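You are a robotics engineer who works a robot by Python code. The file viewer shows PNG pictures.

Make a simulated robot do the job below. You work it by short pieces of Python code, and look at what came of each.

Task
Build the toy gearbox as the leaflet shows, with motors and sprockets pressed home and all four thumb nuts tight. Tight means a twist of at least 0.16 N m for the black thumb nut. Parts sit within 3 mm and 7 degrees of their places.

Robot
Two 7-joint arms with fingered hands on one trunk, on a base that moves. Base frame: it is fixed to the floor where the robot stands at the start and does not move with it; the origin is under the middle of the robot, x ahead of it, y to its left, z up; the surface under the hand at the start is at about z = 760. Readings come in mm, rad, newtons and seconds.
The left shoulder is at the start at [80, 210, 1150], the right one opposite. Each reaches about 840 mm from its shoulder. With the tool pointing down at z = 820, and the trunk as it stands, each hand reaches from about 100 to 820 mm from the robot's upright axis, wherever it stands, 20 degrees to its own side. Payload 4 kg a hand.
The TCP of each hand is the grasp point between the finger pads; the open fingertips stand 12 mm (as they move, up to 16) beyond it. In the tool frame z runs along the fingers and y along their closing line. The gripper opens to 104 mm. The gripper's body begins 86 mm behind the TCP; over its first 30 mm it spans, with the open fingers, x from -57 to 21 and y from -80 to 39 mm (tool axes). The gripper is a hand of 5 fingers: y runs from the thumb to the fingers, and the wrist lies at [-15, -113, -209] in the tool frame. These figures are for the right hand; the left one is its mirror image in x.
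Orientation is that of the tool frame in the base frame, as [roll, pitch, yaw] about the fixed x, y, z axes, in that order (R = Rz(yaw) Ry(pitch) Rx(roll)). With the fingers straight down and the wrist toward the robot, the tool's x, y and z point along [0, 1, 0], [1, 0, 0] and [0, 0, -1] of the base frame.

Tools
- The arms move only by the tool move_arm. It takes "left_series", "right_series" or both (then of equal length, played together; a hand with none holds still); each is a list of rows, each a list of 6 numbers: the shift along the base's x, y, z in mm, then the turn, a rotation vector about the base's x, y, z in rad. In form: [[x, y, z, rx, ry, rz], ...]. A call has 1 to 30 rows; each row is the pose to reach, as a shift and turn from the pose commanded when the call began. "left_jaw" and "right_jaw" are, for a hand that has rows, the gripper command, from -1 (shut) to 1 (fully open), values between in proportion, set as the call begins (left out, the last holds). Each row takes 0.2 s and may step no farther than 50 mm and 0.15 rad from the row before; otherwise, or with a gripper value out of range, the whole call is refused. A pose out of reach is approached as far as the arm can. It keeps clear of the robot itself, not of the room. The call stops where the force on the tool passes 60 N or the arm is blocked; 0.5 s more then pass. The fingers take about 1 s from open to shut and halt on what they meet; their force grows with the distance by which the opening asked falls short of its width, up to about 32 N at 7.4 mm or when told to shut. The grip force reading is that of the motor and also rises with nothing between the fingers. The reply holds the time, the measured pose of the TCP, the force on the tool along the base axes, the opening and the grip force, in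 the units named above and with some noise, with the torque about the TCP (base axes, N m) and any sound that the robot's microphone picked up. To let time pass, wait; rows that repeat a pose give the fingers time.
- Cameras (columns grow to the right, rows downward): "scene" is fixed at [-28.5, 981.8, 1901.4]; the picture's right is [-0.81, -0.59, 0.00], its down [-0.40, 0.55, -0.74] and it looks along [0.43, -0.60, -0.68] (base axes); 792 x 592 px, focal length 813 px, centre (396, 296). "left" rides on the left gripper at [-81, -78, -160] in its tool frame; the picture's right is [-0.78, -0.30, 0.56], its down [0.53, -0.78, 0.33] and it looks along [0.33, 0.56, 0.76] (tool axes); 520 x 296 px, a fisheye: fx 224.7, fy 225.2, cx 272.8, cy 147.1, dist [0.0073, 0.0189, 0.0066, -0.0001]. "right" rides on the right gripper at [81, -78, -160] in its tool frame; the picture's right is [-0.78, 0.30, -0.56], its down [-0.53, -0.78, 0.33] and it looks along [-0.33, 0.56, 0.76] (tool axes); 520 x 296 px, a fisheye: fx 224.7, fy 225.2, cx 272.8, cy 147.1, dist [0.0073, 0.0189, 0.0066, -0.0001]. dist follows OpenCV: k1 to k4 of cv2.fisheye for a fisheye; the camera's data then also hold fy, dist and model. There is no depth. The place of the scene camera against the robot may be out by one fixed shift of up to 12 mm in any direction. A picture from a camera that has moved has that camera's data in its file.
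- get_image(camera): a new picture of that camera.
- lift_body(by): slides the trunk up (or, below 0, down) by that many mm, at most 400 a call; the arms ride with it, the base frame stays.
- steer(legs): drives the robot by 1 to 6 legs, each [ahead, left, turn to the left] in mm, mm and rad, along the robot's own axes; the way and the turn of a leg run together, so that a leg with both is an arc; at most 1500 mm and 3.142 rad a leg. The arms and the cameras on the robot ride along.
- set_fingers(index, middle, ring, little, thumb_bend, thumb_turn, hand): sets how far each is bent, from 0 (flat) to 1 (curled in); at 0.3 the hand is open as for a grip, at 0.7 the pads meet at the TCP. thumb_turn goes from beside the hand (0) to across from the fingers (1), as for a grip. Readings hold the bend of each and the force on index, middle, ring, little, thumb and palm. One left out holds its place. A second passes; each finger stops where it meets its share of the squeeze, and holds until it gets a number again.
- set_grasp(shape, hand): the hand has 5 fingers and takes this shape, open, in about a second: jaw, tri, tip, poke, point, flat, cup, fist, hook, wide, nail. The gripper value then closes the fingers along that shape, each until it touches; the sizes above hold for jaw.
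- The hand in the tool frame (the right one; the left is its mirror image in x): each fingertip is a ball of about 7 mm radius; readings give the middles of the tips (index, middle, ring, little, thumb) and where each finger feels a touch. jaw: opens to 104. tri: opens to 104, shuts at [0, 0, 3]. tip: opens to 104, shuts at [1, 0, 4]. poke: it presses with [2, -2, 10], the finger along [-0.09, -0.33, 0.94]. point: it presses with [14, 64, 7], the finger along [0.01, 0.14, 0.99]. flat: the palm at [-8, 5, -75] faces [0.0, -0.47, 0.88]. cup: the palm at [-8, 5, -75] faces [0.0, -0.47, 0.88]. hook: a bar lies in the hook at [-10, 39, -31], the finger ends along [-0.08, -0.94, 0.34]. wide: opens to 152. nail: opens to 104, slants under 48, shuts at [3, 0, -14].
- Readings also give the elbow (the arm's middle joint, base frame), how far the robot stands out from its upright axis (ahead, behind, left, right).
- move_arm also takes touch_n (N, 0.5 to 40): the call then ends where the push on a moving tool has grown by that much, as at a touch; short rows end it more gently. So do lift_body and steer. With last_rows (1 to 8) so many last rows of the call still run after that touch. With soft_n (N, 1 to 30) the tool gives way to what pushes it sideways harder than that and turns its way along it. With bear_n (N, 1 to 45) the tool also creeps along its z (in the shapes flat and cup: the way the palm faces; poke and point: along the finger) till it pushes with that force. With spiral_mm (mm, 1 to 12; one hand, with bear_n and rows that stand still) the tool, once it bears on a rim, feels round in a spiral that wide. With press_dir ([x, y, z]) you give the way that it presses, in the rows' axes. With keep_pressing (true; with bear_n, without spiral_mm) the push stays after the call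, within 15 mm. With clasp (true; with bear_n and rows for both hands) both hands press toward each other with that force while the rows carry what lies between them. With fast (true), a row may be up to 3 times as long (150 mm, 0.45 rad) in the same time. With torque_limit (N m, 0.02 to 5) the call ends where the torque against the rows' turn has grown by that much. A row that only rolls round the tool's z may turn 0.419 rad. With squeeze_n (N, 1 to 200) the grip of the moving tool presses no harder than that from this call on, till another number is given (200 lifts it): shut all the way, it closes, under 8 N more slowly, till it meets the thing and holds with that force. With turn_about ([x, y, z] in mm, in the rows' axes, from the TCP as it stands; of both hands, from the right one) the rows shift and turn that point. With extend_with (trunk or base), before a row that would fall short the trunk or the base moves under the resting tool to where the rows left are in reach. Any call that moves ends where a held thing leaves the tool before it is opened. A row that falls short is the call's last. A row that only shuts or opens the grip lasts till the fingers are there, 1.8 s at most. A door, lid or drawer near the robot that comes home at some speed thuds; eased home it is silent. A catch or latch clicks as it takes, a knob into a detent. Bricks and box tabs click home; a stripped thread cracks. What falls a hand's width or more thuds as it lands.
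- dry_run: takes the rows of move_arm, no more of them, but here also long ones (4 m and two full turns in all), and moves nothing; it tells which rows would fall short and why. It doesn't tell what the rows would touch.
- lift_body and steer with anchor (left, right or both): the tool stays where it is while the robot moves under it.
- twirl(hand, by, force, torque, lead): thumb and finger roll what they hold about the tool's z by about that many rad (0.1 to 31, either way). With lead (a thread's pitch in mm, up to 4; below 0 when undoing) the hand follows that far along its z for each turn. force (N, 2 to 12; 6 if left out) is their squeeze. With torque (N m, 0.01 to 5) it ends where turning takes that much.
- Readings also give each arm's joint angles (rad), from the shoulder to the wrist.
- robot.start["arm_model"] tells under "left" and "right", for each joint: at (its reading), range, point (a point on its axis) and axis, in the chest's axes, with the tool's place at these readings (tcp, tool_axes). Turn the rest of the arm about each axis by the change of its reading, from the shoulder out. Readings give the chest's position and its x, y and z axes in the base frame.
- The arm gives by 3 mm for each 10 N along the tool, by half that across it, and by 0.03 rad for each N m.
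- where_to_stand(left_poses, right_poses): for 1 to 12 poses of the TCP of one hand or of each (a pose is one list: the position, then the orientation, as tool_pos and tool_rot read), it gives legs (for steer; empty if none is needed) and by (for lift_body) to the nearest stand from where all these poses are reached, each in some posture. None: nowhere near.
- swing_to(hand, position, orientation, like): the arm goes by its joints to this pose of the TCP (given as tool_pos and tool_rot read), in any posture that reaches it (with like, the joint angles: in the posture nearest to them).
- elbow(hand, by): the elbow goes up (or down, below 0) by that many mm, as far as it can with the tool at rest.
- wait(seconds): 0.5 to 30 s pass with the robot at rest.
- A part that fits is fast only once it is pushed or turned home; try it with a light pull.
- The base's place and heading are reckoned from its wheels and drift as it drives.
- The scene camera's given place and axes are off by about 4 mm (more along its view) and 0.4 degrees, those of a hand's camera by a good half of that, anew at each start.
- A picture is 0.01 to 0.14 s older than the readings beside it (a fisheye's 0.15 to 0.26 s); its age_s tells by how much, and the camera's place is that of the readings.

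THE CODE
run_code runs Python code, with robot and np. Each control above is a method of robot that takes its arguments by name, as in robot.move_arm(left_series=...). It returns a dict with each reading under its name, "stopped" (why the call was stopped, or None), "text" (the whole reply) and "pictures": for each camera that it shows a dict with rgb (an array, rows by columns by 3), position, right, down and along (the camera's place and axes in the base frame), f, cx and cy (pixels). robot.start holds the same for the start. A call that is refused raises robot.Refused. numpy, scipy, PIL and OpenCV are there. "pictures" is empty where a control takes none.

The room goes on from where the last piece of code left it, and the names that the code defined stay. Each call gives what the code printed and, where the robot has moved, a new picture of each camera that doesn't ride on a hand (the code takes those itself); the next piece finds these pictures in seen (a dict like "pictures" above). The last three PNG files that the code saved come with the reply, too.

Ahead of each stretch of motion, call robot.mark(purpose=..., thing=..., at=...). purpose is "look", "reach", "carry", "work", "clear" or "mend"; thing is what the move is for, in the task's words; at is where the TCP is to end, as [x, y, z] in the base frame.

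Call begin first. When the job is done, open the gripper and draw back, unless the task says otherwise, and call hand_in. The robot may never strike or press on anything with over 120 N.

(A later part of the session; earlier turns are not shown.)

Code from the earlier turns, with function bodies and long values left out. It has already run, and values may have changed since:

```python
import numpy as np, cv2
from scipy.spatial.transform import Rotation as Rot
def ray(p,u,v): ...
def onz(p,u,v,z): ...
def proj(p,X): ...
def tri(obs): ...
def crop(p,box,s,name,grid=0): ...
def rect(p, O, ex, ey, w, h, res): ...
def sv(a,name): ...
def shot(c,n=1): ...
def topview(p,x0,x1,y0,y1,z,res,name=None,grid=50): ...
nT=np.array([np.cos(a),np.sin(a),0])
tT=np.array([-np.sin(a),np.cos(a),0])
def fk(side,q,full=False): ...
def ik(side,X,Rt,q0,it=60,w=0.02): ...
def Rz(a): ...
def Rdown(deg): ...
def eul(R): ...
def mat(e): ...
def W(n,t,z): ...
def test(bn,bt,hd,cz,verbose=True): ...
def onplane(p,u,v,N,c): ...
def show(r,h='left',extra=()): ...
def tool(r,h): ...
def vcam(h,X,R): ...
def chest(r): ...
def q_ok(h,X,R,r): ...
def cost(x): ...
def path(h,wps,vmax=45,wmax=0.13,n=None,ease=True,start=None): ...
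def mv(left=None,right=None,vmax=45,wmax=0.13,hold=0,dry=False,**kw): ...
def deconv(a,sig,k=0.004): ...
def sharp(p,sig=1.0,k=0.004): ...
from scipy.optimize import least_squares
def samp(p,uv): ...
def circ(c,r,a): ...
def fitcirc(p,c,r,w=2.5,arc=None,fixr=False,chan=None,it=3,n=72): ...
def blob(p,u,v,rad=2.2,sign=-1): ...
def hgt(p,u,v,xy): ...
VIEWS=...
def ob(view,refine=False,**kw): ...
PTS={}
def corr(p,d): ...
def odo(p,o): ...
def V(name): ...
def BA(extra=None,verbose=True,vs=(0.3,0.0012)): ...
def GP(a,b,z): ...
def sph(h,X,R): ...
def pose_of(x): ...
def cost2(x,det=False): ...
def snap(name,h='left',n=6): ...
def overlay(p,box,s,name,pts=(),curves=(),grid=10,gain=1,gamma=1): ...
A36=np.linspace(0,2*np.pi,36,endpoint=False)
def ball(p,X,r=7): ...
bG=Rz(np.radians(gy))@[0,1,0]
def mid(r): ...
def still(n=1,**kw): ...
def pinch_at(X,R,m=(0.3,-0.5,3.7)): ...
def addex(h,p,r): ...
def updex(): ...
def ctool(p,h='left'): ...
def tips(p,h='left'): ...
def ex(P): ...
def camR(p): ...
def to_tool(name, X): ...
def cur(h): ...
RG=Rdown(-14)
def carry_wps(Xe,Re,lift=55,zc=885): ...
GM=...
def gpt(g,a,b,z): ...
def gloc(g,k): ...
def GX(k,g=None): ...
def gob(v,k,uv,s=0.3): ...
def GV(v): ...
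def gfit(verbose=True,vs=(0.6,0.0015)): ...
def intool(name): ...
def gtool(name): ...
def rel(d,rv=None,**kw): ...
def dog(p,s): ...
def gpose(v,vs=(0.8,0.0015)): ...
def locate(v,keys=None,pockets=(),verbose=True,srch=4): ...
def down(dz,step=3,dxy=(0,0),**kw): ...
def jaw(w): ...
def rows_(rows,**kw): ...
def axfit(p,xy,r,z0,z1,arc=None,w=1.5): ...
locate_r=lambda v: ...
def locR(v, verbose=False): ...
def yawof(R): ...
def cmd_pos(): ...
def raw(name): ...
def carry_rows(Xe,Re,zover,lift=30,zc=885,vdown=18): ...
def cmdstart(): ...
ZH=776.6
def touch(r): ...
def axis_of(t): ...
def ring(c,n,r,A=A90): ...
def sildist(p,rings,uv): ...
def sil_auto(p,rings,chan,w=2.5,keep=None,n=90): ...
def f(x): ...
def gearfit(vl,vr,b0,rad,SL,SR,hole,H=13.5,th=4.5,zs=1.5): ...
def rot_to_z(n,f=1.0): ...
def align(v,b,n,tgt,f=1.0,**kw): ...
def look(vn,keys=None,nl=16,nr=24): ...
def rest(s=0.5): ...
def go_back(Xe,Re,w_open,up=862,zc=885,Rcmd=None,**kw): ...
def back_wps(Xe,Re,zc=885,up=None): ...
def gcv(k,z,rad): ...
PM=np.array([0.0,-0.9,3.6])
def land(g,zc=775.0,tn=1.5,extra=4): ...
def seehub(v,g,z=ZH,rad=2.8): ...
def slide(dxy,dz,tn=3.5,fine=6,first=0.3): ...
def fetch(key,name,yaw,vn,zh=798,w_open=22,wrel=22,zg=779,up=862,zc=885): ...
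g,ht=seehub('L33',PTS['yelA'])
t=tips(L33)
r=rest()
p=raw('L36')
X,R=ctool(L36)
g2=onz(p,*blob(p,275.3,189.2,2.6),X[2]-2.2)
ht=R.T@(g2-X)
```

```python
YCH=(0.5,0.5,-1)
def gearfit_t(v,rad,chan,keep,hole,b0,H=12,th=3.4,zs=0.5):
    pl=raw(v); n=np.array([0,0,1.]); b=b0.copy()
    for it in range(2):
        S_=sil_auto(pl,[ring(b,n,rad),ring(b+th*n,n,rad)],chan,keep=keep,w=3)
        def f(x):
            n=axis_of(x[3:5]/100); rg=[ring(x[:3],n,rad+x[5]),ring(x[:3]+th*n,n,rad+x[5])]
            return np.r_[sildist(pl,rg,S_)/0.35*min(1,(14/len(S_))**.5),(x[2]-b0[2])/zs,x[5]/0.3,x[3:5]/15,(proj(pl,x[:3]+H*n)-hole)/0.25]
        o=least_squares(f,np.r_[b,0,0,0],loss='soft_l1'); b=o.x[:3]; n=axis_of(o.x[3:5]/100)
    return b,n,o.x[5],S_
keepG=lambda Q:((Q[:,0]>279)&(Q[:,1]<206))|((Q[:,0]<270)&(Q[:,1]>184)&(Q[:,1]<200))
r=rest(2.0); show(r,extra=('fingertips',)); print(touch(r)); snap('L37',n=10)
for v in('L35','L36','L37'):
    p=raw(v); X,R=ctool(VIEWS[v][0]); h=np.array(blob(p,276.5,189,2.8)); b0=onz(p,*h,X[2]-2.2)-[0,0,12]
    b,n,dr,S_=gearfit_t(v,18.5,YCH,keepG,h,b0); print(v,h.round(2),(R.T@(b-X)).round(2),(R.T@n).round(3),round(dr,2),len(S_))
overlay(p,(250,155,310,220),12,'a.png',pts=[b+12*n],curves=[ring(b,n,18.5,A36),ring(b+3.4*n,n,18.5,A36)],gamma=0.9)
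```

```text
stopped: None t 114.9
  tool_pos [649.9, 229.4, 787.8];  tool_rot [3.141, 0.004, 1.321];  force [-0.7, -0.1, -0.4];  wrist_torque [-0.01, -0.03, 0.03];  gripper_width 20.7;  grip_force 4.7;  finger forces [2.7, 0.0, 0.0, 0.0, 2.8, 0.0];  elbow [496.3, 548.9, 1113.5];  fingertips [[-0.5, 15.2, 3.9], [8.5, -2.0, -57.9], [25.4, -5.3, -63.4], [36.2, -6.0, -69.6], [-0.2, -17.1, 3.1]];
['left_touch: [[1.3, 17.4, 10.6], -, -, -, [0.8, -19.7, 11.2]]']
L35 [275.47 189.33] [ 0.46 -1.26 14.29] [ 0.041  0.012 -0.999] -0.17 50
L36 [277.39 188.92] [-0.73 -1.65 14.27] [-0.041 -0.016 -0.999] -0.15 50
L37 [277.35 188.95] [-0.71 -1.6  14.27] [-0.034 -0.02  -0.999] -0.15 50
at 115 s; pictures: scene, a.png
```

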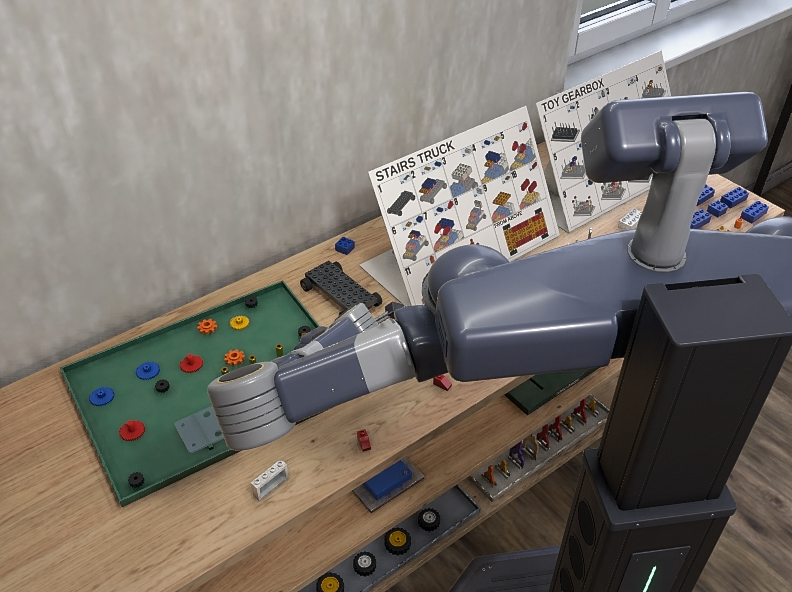

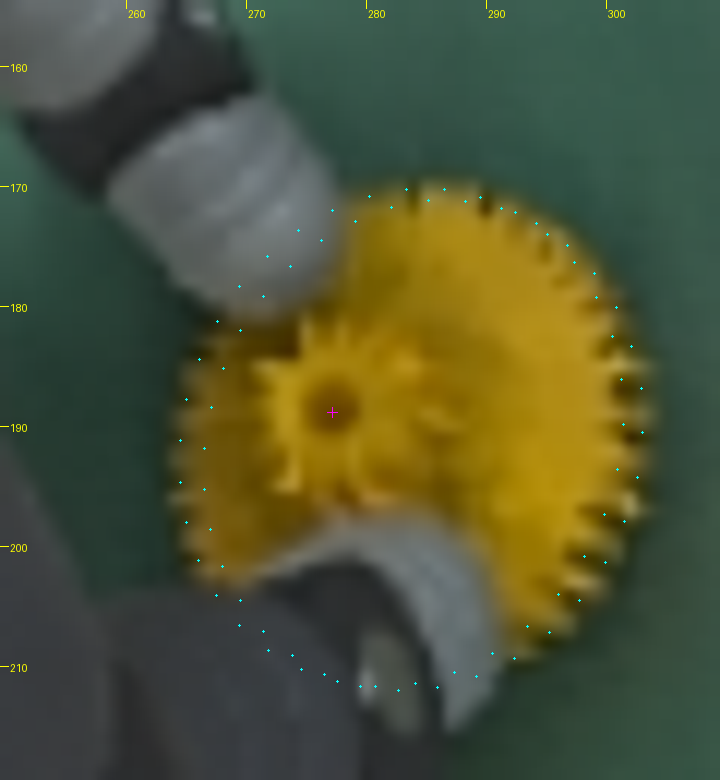

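```python
def carry_rows(Xe,Re,zover,lift=30,zc=885,vdown=18,pre=()):
    X,R=cur('left'); t=X@tT; n=X@nT; y0=yawof(R); Xo=np.r_[Xe[:2],zover]
    Rm=Rdown(-22); half=lambda A,B,f:Rot.from_rotvec(f*Rot.from_matrix(B@A.T).as_rotvec()).as_matrix()@A
    X1=X+[0,0,lift]; M=W(565,200,zc+5); d=(M-X)[:2]; L=np.linalg.norm(d); d/=L
    w=[(X1,R),(np.r_[X[:2]+d*min(110,0.45*L),max(zc-8,X1[2]+5)],half(R,Rm,0.35)),(M,Rm),
       (np.r_[(Xo+45*bG)[:2],max(zover+8,zc-5)],half(Re,Rm,0.15)),(Xo,Re)]
    rows=path('left',w,vmax=46); dz=zover-Xe[2]
    if dz>0.5:
        k=int(np.ceil(dz/vdown))+1; f=np.sin(np.linspace(0,1,k+1)[1:]*np.pi/2)*0.5+np.linspace(0,1,k+1)[1:]*0.5
        rows=np.vstack([rows,rows[-1]-np.outer(f,[0,0,dz,0,0,0])])
    if len(pre): rows=np.vstack([[[0,0,z,0,0,0] for z in pre if z<rows[0,2]-2],rows]) if pre[0]<rows[0,2]-2 else rows
    return rows
def carry(target,HG,NG=None,R0=None,zover=872,lift=30,f=0.8,**kw):
    R0=RG if R0 is None else R0
    Re=R0 if NG is None else rot_to_z(R0@NG,f)@R0
    rows=carry_rows(np.array(target)-Re@HG,Re,zover,lift=lift,**kw)
    t=robot.dry_run(left_series=rows.tolist())['text']
    if not t.startswith('every row'): print(t); raise RuntimeError('short')
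    rows_(rows); r=rest(); show(r,extra=('fingertips',)); return r
HG=R.T@(b-X); NG=R.T@n-np.array([0.041,0.012,0]); NG/=np.linalg.norm(NG)
r=carry(GX('pinyF')+[0,0,7],HG,NG,lift=25)
T,R=look('38',['scrNL','scrNR','postNR','postFR','postNL','pinyN','pinbN','pinrN','pinrF']); b=T+R@HG; n=R@NG; print(b-GX('pinyF'),n)
cv=[ring(b,n,18.5,A36),ring(b+3.4*n,n,18.5,A36)]
overlay(GV('L38'),(255,160,315,220),13,'a.png',curves=cv,pts=[b+12*n],grid=5)
overlay(sharp(GV('R38'),1.0,0.004),(78,60,133,105),17,'b.png',curves=cv,pts=[GX('pinyF')],grid=5)
```

```text
stopped: None t 119.7
  tool_pos [456.3, -288.2, 856.3];  tool_rot [-3.114, 0.057, 1.33];  force [0.0, -0.1, -0.1];  wrist_torque [0.03, -0.01, -0.02];  gripper_width 20.9;  grip_force 4.6;  finger forces [2.4, 0.1, 0.1, 0.0, 2.3, 0.0];  elbow [485.7, 38.7, 1102.5];  fingertips [[0.1, 15.9, 3.7], [8.5, -2.0, -57.9], [25.4, -5.3, -63.4], [37.1, -5.5, -69.7], [-0.6, -16.0, 1.9]];
L38 delta [0.83 0.46 0.39] [-0.3  0.6 -0.4] {'scrNL': [0.1, 0.0], 'scrNR': [-0.0, -0.0], 'postNR': [0.1, 0.1], 'postFR': [-0.1, 0.2], 'postNL': [-1.3, -0.1], 'pinbN': [0.3, -0.1], 'pinrN': [-0.1, -0.1]}
[ 0.53588844 -0.38330737  7.81764352] [-0.00734024 -0.01554272  0.99985226]
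at 120 s; pictures: scene, a.png, b.png
```

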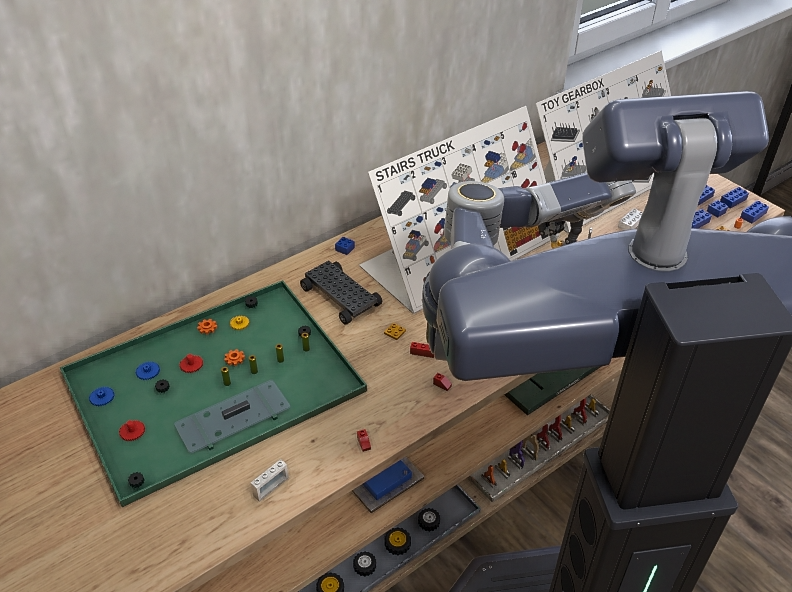

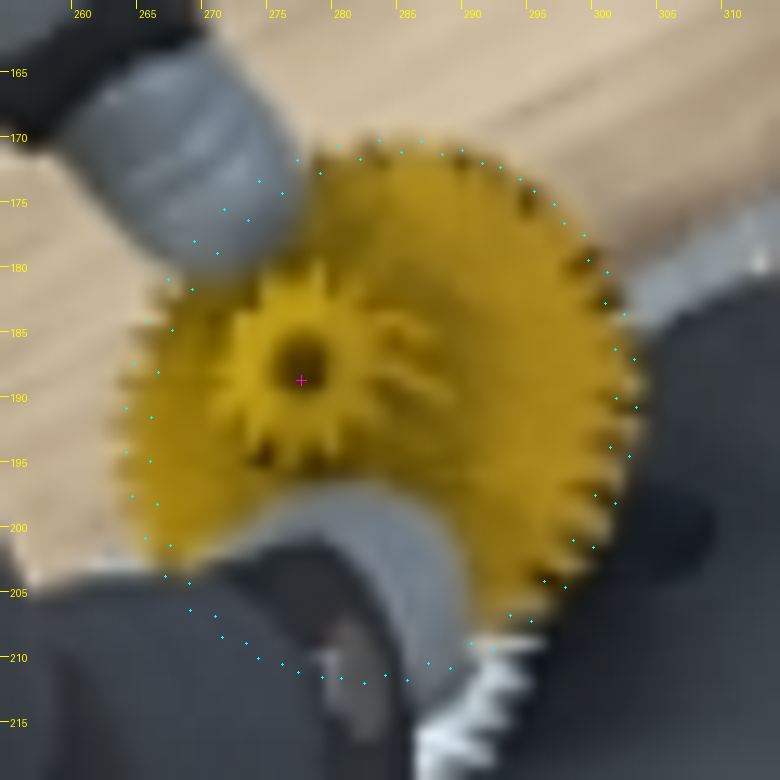

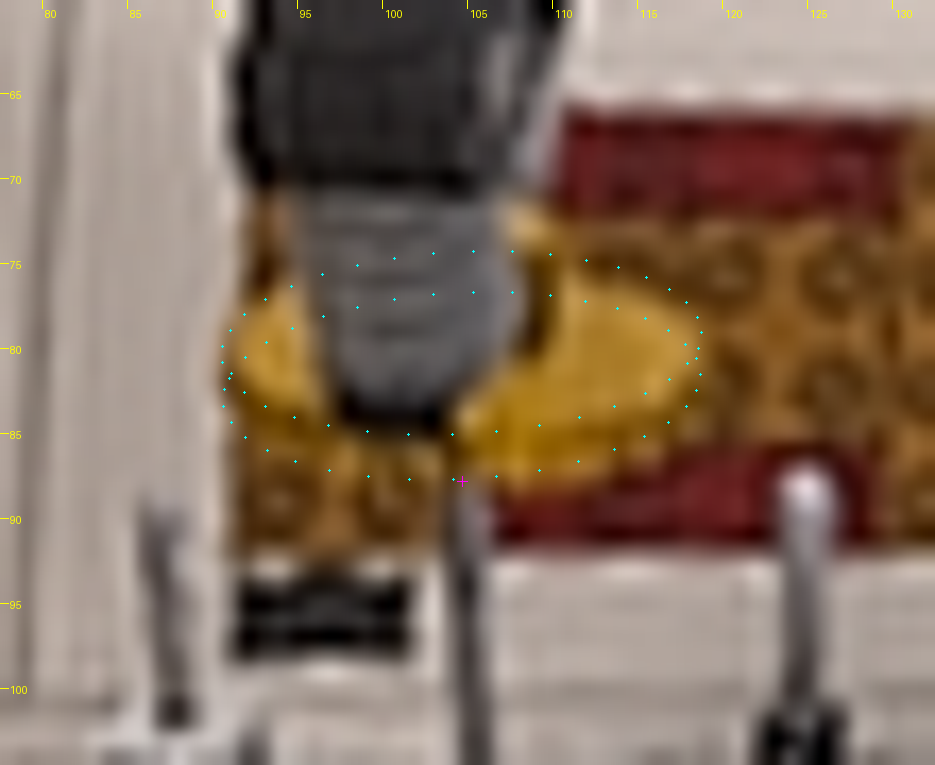

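```python
p=GV('L38'); h=np.array(blob(p,277.7,188,2.8))
SL=sil_auto(p,[ring(b,n,18.5),ring(b+3.4*n,n,18.5)],YCH,keep=keepG,w=3)
SR=np.array([(90.7,80.3),(91.8,77.8),(94.5,75.8),(91.8,83.5),(95,86.2),(107,88.8),(111,88),(115,86.2),(118,83.3),(118.9,80.5),(117.5,77.8),(113.5,75.8)])
b1,n1,dr,sd,c=gearfit('L38','R38',b,18.5,SL,SR,h,H=12,th=3.4); print(b1-GX('pinyF'),n1,dr,sd,c)
HG=R.T@(b1-T); NG=R.T@n1; print(HG,NG)
r=align('L38',b1,n1,GX('pinyF')+[0,0,2.8],f=0.7); r=rest(); show(r)
KF=['scrNL','scrNR','postNR','postFR','pinbN','pinrN','pinrF']
T,R=look('39',KF); b=T+R@HG; n=R@NG; print(b-GX('pinyF'),n)
p=GV('L39'); print(blob(p,*h,2.8),h)
cv=[ring(b,n,18.5,A36),ring(b+3.4*n,n,18.5,A36)]
overlay(sharp(GV('R39'),1.0,0.004),(78,60,133,105),15,'b.png',curves=cv,pts=[GX('pinyF')],grid=5)
```

```text
[ 0.86773938 -0.21901147  7.44395664] [-0.01201772 -0.07270372  0.99728118] -0.3387836035387879 [0.27 0.16 0.36 2.42 1.71 0.14] 8.4
[-0.45033951 -1.30405765 14.62493082] [-0.13127549 -0.02241912 -0.99109239]
align [-0.75  0.96 -4.72] [-0.051  0.008  0.   ]
stopped: None t 120.9
  tool_pos [456.0, -287.3, 851.7];  tool_rot [-3.117, 0.107, 1.331];  force [-0.5, 0.2, -1.0];  wrist_torque [0.02, 0.01, 0.0];  gripper_width 20.9;  grip_force 4.8;  finger forces [2.4, 0.0, 0.0, 0.0, 2.2, 0.0];  elbow [495.9, 42.9, 1100.2];
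L39 delta [-0.06  0.19  0.39] [ 0.  -0.4 -0. ] {'scrNL': [0.0, 0.0], 'scrNR': [-0.1, -0.0], 'postNR': [0.1, -0.0], 'postFR': [-0.0, 0.0], 'pinbN': [-0.1, -0.1], 'pinrN': [0.0, 0.2], 'pinrF': [0.1, -0.0]}
[0.05152935 0.69114594 2.39256878] [-0.00482411 -0.02594404  0.99965176]
(np.float64(277.7961325004873), np.float64(188.03520272898555)) [277.95064796 187.99328588]
at 121 s; pictures: scene, b.png
```

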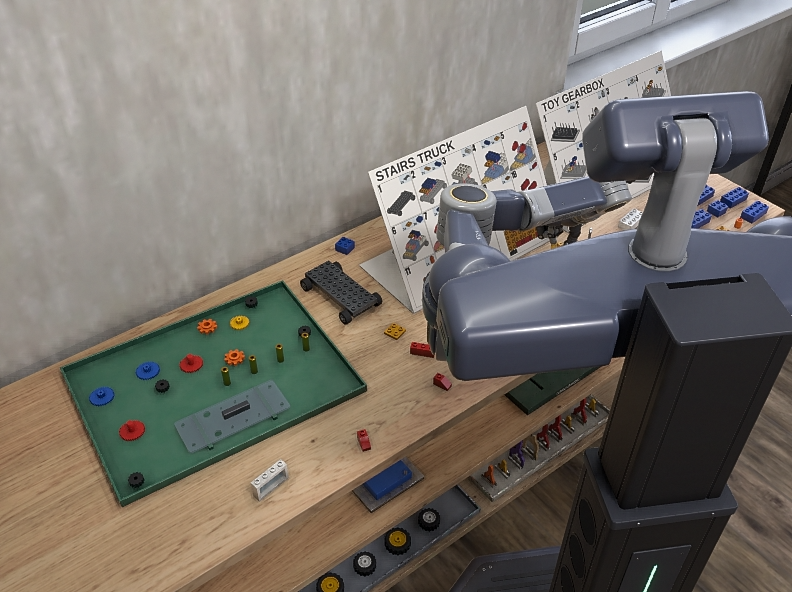

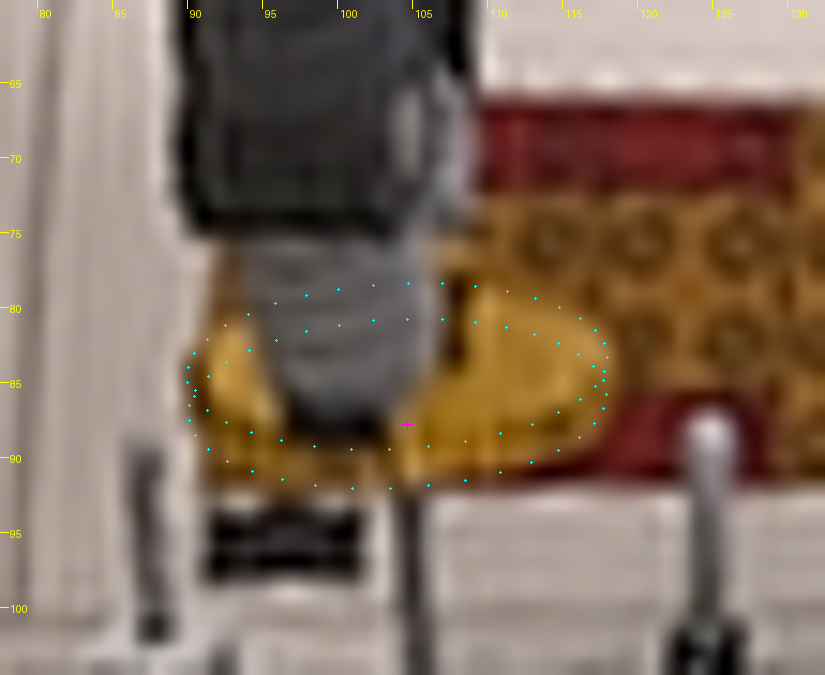

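```python
r=slide((0,-0.6),29.0,tn=3); show(r); print(touch(r)); rest()
T,R=look('40',['scrNL','scrNR','postNR','postFR','pinrN','pinbN']); b=T+R@HG; n=R@NG; print(b-GX('pinyF'),b[2]-GM['zb'],n)
cv=[ring(b,n,18.5,A36),ring(b+3.4*n,n,18.5,A36)]
overlay(GV('L40'),(245,150,325,230),9,'a.png',curves=cv,pts=[GX('pinyF'),b+12*n],grid=5)
overlay(sharp(GV('R40'),1.0,0.004),(70,80,135,135),13,'b.png',curves=cv,pts=[GX('pinyF')],grid=5,gamma=0.8)
```

```text
stopped: None t 123.5
  tool_pos [454.8, -287.0, 823.2];  tool_rot [-3.119, 0.107, 1.331];  force [0.2, 0.8, 0.8];  wrist_torque [0.01, 0.05, 0.03];  gripper_width 21.2;  grip_force 4.2;  finger forces [2.1, 0.1, 0.0, 0.0, 2.3, 0.0];  elbow [489.5, 43.6, 1084.6];
  >> left joints allow a turn about the tool's z of: [1.396, -0.524]
['left_touch: [[1.8, 16.5, 11.1], -, -, -, [-0.7, -19.1, 11.0]]']
L40 delta [-0.1   0.28  0.5 ] [ 0.1  0.2 -0.3] {'scrNL': [0.1, -0.0], 'scrNR': [-0.0, 0.0], 'postNR': [0.1, -0.0], 'postFR': [0.0, 0.0], 'pinrN': [-0.0, -0.0], 'pinbN': [-0.3, 0.1]}
[  0.18320541   0.68353296 -26.16366618] 19.415898071511947 [-0.00433668 -0.02577542  0.99965835]
at 124 s; pictures: scene, a.png, b.png
```

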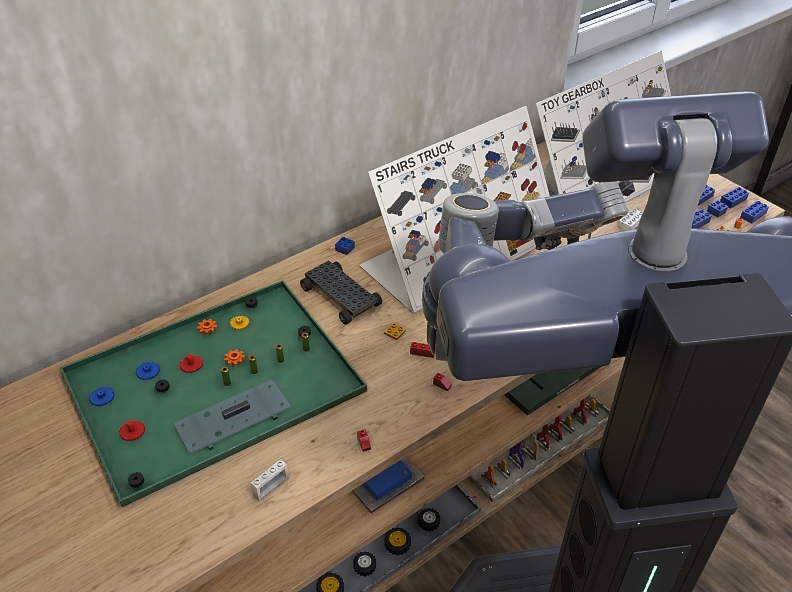

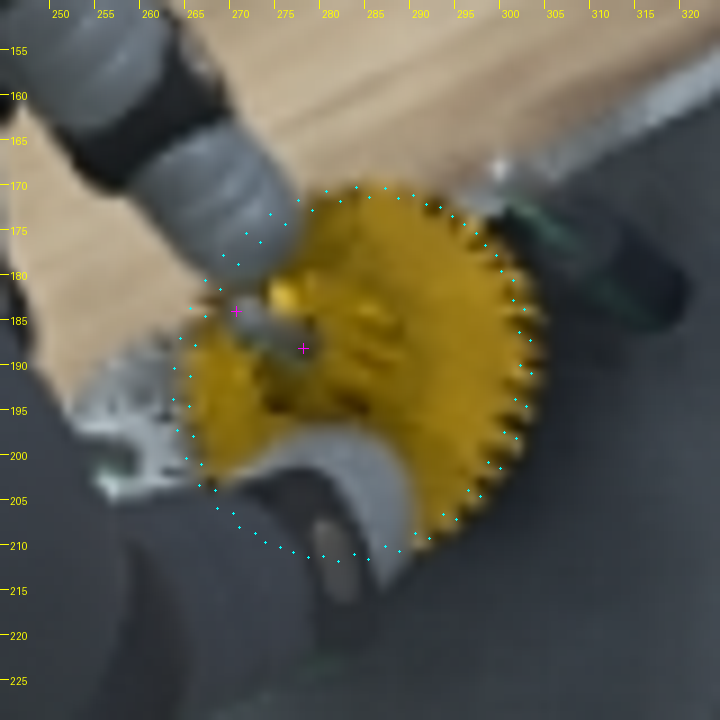

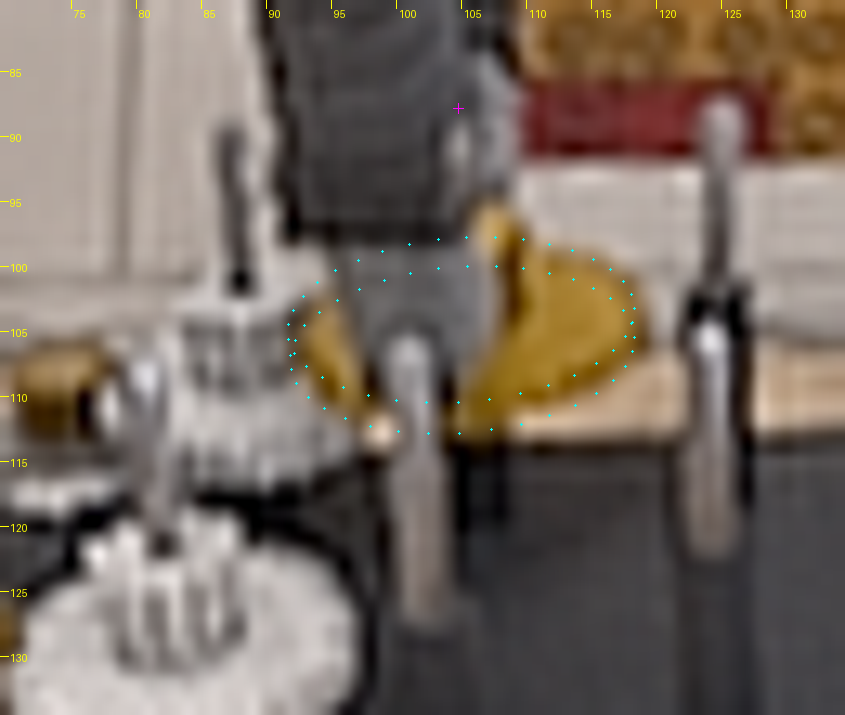

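```python
fetch('yelB','second yellow gear',-10,'41',w_open=26,wrel=30)
g,ht=seehub('L41',PTS['yelB']); print(g,ht); p=raw('L41'); t=tips(L41)
overlay(p,(235,140,345,250),6,'a.png',pts=[g],curves=[ball(p,t[0]),ball(p,t[4]),circ(np.r_[g[:2],767.6],18.7,A36)])
overlay(sharp(GV('R41'),1.0,0.004),(65,85,135,150),12,'b.png',curves=gcv('pinyF',18.8,18.5),grid=5,gamma=0.8)
r=land(g); show(r,extra=('fingertips',)); print(touch(r))
snap('L42',n=10); g2,ht=seehub('L42',g); print(g2,ht)
overlay(raw('L42'),(250,155,310,220),10,'c.png',pts=[g2],curves=[circ(np.r_[g2[:2],767.6],18.7,A36)],gamma=0.9)
```

```text
stopped: None t 131.0
  tool_pos [893.6, 214.7, 800.5];  tool_rot [-3.14, 0.0, 1.392];  force [0.3, 0.9, -0.1];  wrist_torque [-0.02, -0.01, -0.03];  gripper_width 26.7;  grip_force 0.2;  finger forces [0.0, 0.0, 0.0, 0.1, 0.0, 0.0];  elbow [585.4, 459.5, 1104.3];
[896.13134363 216.55189488 776.6       ] [ 1.13353929  2.26205089 24.90465238]
stopped: stopped in row 9 (left hand): the force on the tool changed by as much as was asked; the commanded pose now lies on the row's line, as far along as the tool got t 133.6
  tool_pos [898.4, 216.8, 777.5];  tool_rot [-3.14, 0.0, 1.392];  force [-0.7, 0.1, 1.0];  wrist_torque [0.0, 0.01, 0.01];  gripper_width 24.7;  grip_force 0.2;  finger forces [0.0, 0.0, 0.1, 0.0, 1.4, 0.0];  elbow [586.0, 451.8, 1089.3];  fingertips [[-0.6, 20.0, 4.2], [8.6, -4.7, -46.4], [24.7, -7.4, -54.8], [35.7, -7.9, -60.5], [-0.3, -21.5, 3.0]];
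  >> left joints allow a turn about the tool's z of: [0.175, -1.745]
  >> stopped in row 9 (left hand): the force on the tool changed by as much as was asked; the commanded pose now lies on the row's line, as far along as the tool got
['left_touch: [-, -, -, -, [0.7, -19.2, 9.3]]']
[895.20340497 216.99128962 776.6       ] [-0.0111522  -1.72065022  2.84148315]
at 134 s; pictures: scene, a.png, b.png, c.png
```

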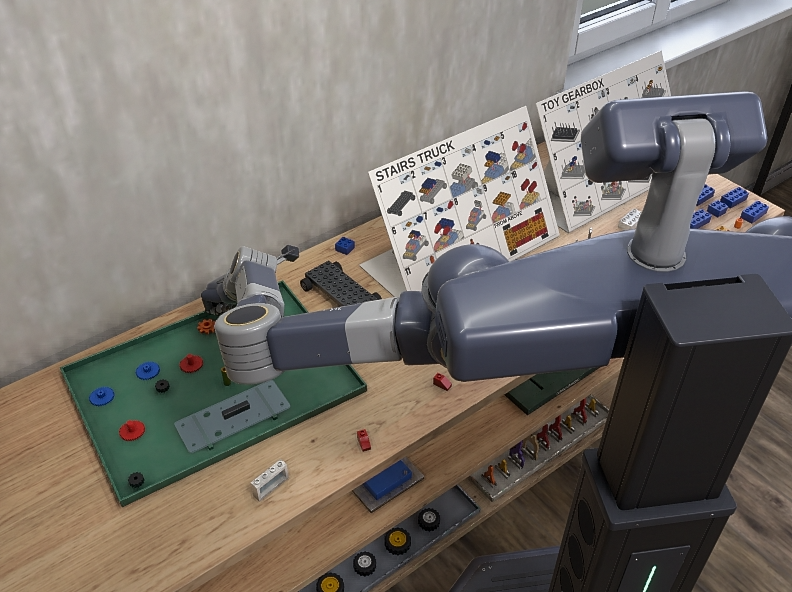

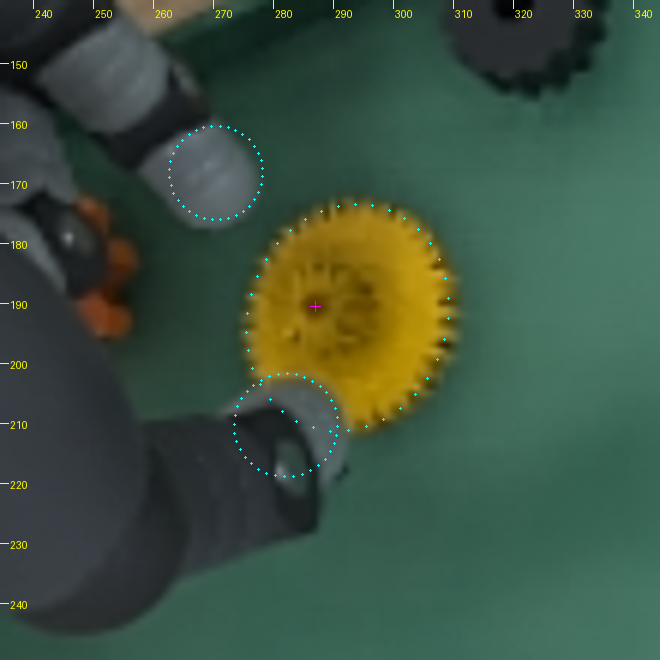

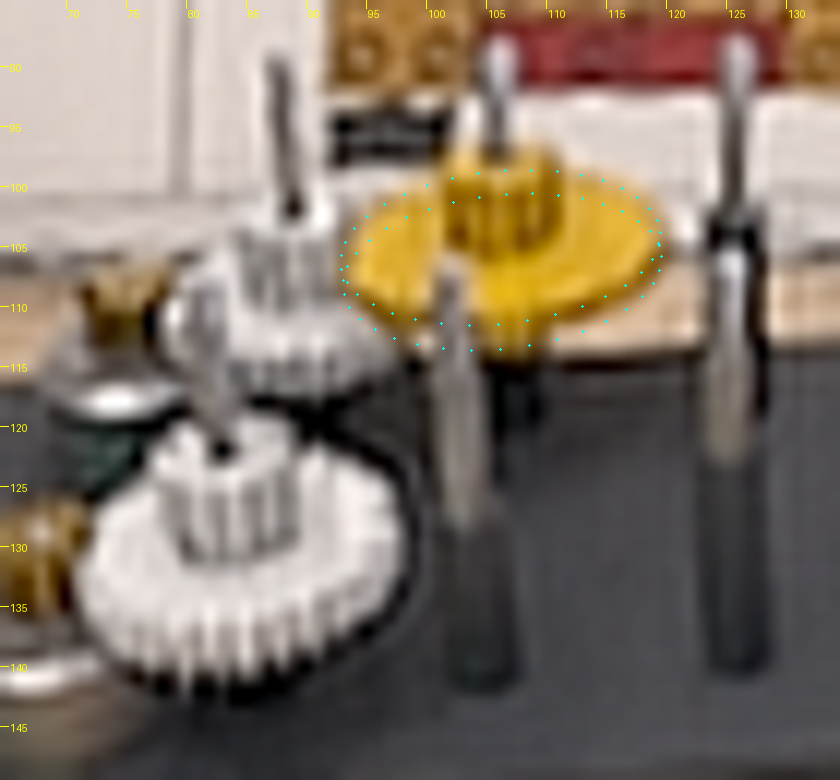

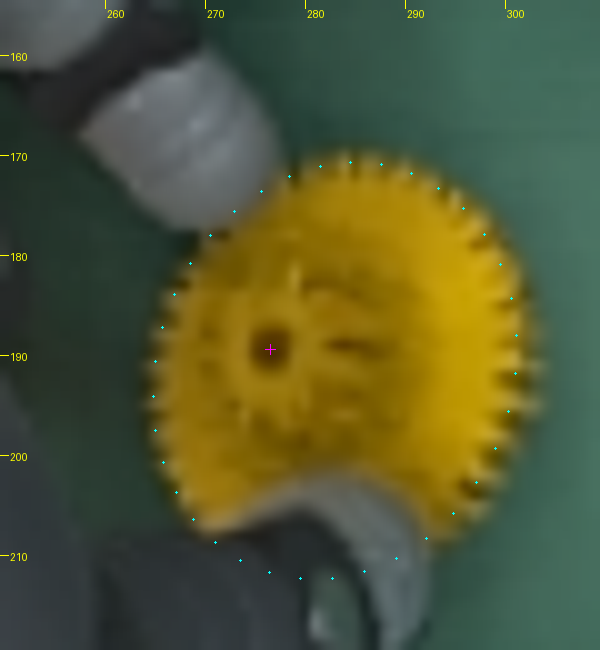

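```python
def grip(vn,ht,sq=10,z=ZH,rad=2.6,n=2):
    r=still(n,left_jaw=-1,squeeze_n=sq); r=rest(); show(r,extra=('fingertips',)); print(touch(r))
    snap('L'+vn,n=10); X,R=ctool(VIEWS['L'+vn][0]); return seehub('L'+vn,X+R@np.r_[0,mid(r)[1]-0.5,ht[2]],z=z,rad=rad)
g2,ht=grip('43',ht); print(g2,ht)
overlay(raw('L43'),(250,155,310,220),10,'c.png',pts=[g2],curves=[circ(np.r_[g2[:2],767.6],18.7,A36)],gamma=0.9)
```

```text
stopped: None t 135.1
  tool_pos [898.4, 217.0, 779.3];  tool_rot [3.139, 0.003, 1.392];  force [0.2, -0.7, 4.0];  wrist_torque [-0.02, -0.03, 0.02];  gripper_width 13.8;  grip_force 10.1;  finger forces [11.3, 0.0, 0.1, 0.0, 9.5, 0.1];  elbow [584.7, 452.2, 1090.8];  fingertips [[-0.7, 14.6, 4.1], [8.8, -3.8, -53.2], [25.1, -7.5, -61.4], [35.3, -7.3, -66.6], [-0.2, -16.6, 2.7]];
['left_touch: [[-1.5, 16.2, 11.6], -, -, -, [-1.3, -19.3, 11.9]]']
[896.90507218 215.86383886 776.6       ] [-0.8356896  -1.60922532  3.25477902]
at 135 s; pictures: scene, c.png
```

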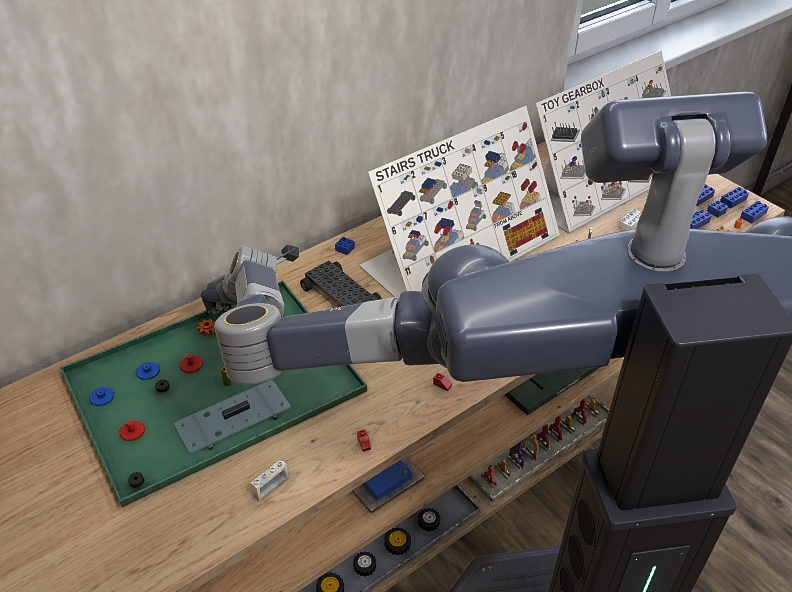

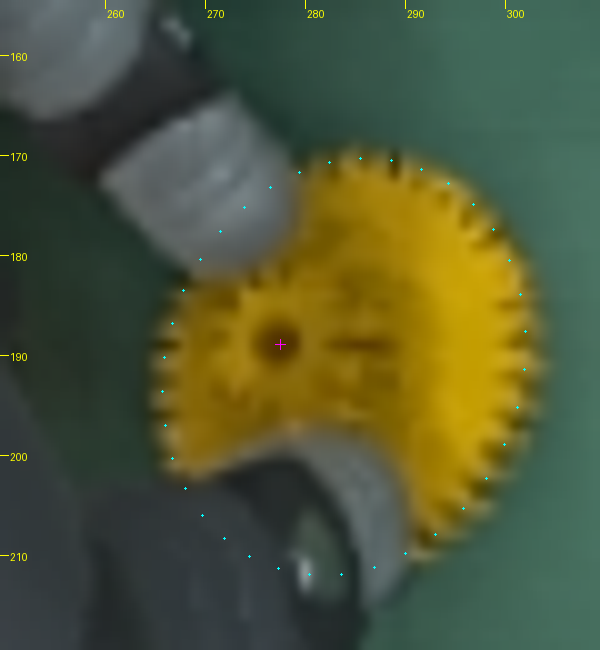

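```python
robot.mark(purpose='carry',thing='second yellow gear to its near pin',at=[405,-277,822])
HG=ht+[0,0,11.5]; NG=np.array([0,0,-1.])
r=carry(GX('pinyN')+[0,0,7],HG,None,lift=35,pre=(2,6,14))
T,R=look('44',['scrNL','scrNR','postNR','postFR','pinbN','pinrN','pinrF']); b=T+R@HG; n=R@NG; print(b-GX('pinyN'),n)
cv=[ring(b,n,18.5,A36),ring(b+3.4*n,n,18.5,A36)]
overlay(GV('L44'),(255,160,315,220),13,'a.png',curves=cv,pts=[b+12*n],grid=5)
overlay(sharp(GV('R44'),1.0,0.004),(75,78,130,123),17,'b.png',curves=cv,pts=[GX('pinyN')],grid=5)
```

```text
stopped: None t 141.6
  tool_pos [406.6, -277.4, 853.0];  tool_rot [-3.137, 0.001, 1.323];  force [-1.1, 0.9, -0.3];  wrist_torque [-0.01, -0.02, -0.03];  gripper_width 13.8;  grip_force 4.3;  finger forces [4.6, 0.0, 0.0, 0.0, 4.6, 0.0];  elbow [457.3, 23.0, 1100.8];  fingertips [[-0.1, 14.9, 3.5], [7.4, -1.7, -56.7], [24.9, -3.6, -64.3], [37.5, -5.7, -68.9], [-0.2, -16.6, 2.7]];
L44 delta [-0.22 -0.6   1.18] [ 0.5  0.1 -1. ] {'scrNL': [0.2, -0.0], 'scrNR': [-0.0, -0.0], 'postNR': [0.3, 0.1], 'pinbN': [-1.0, -0.1], 'pinrN': [-0.4, -0.3], 'pinrF': [0.1, 0.3]}
[ 0.04168417 -0.09811912  4.12181927] [ 3.09063130e-03 -2.71417233e-04  9.99995187e-01]
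at 142 s; pictures: scene, a.png, b.png
```

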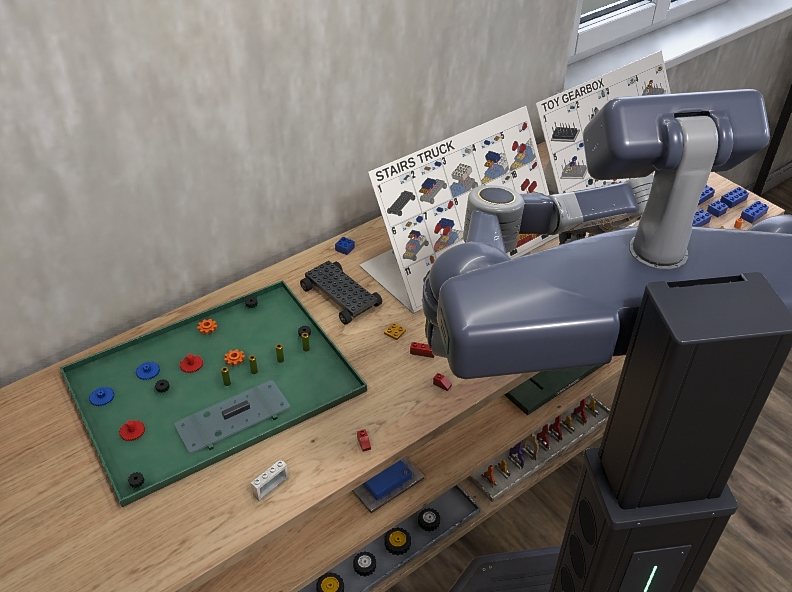

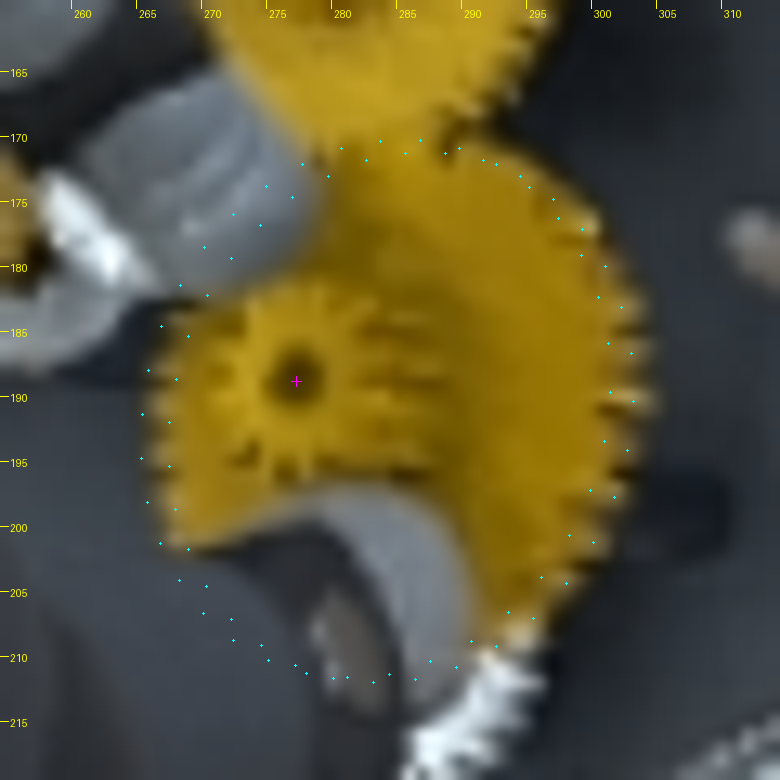

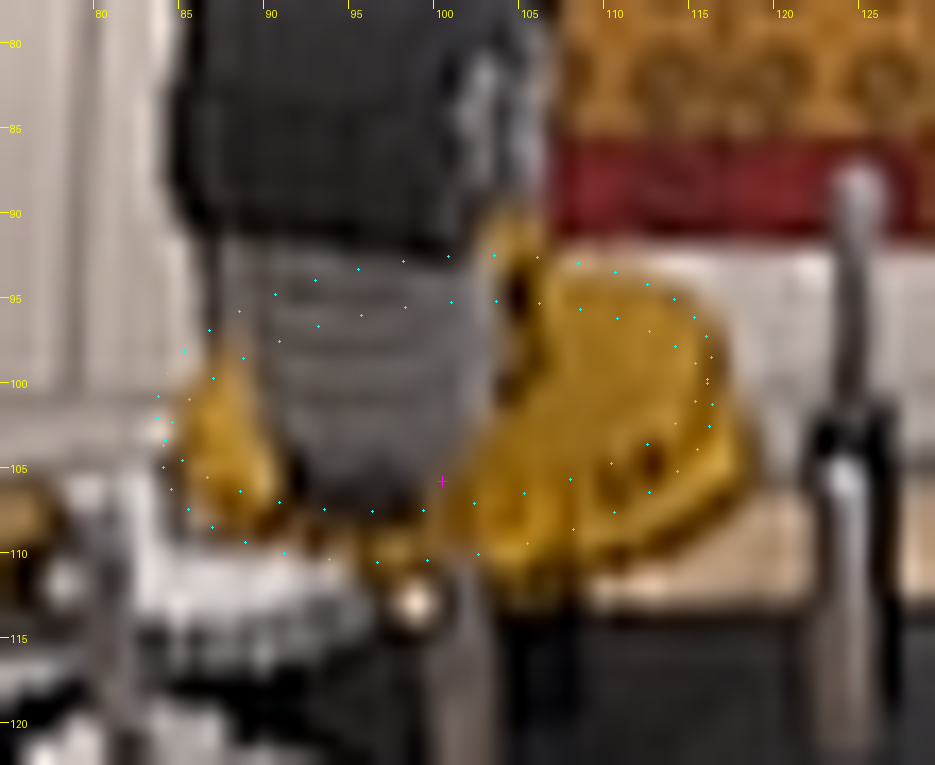

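```python
p=GV('L44'); h=np.array(blob(p,277.3,188.8,2.8))
keep2=lambda Q:((Q[:,0]>292)&(Q[:,1]<206))|((Q[:,0]<270)&(Q[:,1]>184)&(Q[:,1]<200))
SL=sil_auto(p,[ring(b,n,18.5),ring(b+3.4*n,n,18.5)],YCH,keep=keep2,w=3)
SR=np.array([(84.6,103),(85.5,106.5),(87,108.6),(90,110),(94,111),(110,93.6),(114,94.8),(116.6,97),(117.2,99.5),(86,99.3)])
b1,n1,dr,sd,c=gearfit('L44','R44',b,18.5,SL,SR,h,H=12,th=3.4); print(b1-GX('pinyN'),n1,dr,sd,c)
HG=R.T@(b1-T); NG=R.T@n1
def finish(k,seat,b1,n1,v,tn=3,f=0.6):
    T,R=gtool(v); Q=rot_to_z(n1,f); off=b1-GX(k); d=(np.r_[GX(k)[:2],b1[2]]+Q@(T-b1))-T; rv=Rot.from_matrix(Q).as_rotvec()
    dz=b1[2]-(GM['zb']+seat); zs=[0.3,0.8]+list(np.arange(2.0,off[2]+4,1.3))
    while zs[-1]<dz-1e-6: zs.append(min(dz,zs[-1]+4))
    print('corr',d.round(2),rv.round(3),'dz',round(dz,1))
    return rows_([np.r_[d-[0,0,z],rv] for z in zs],touch_n=tn)
```

```text
[ 0.29161378 -0.72413315  3.70887362] [0.01543377 0.04276107 0.99896611] -0.04812851153707735 [0.3  0.16 0.32 2.13 1.37 0.13] 3.5
at 142 s; pictures: none, as the robot has not moved
```

```python
r=finish('pinyN',19.3,b1,n1,'L44'); show(r); print(touch(r)); rest()
T,R=look('45',['scrNL','scrNR','postNR','postFR','pinrN','pinrF']); b=T+R@HG; n=R@NG; print(b-GX('pinyN'),b[2]-GM['zb'],n)
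cv=[ring(b,n,18.5,A36),ring(b+3.4*n,n,18.5,A36)]
overlay(GV('L45'),(245,150,325,230),9,'a.png',curves=cv,pts=[GX('pinyN'),b+12*n],grid=5)
overlay(sharp(GV('R45'),1.0,0.004),(70,90,135,145),13,'b.png',curves=cv,pts=[GX('pinyN')],grid=5,gamma=0.8)
```

```text
corr [-0.43  0.33  0.04] [ 0.026 -0.009  0.   ] dz 30.0
stopped: None t 144.5
  tool_pos [407.4, -276.7, 824.7];  tool_rot [3.14, -0.02, 1.332];  force [0.0, 0.2, -0.6];  wrist_torque [0.02, 0.0, -0.02];  gripper_width 13.7;  grip_force 4.8;  finger forces [4.5, 0.0, 0.1, 0.1, 4.5, 0.1];  elbow [445.4, 19.4, 1084.0];
  >> left joints allow a turn about the tool's z of: [2.618, -0.349]
['left_touch: [[-2.4, 17.2, 12.1], -, -, -, [-1.8, -19.3, 11.5]]']
L45 delta [0.82 0.02 0.45] [-0.8  0.2 -0.8] {'scrNL': [0.0, 0.1], 'scrNR': [-0.1, -0.1], 'postNR': [0.1, -0.0], 'pinrN': [-0.2, -0.2], 'pinrF': [1.7, 0.6]}
[  0.43320576   0.28161925 -25.51128426] 20.068279993315855 [0.00623223 0.02470084 0.99967546]
at 145 s; pictures: scene, a.png, b.png
```

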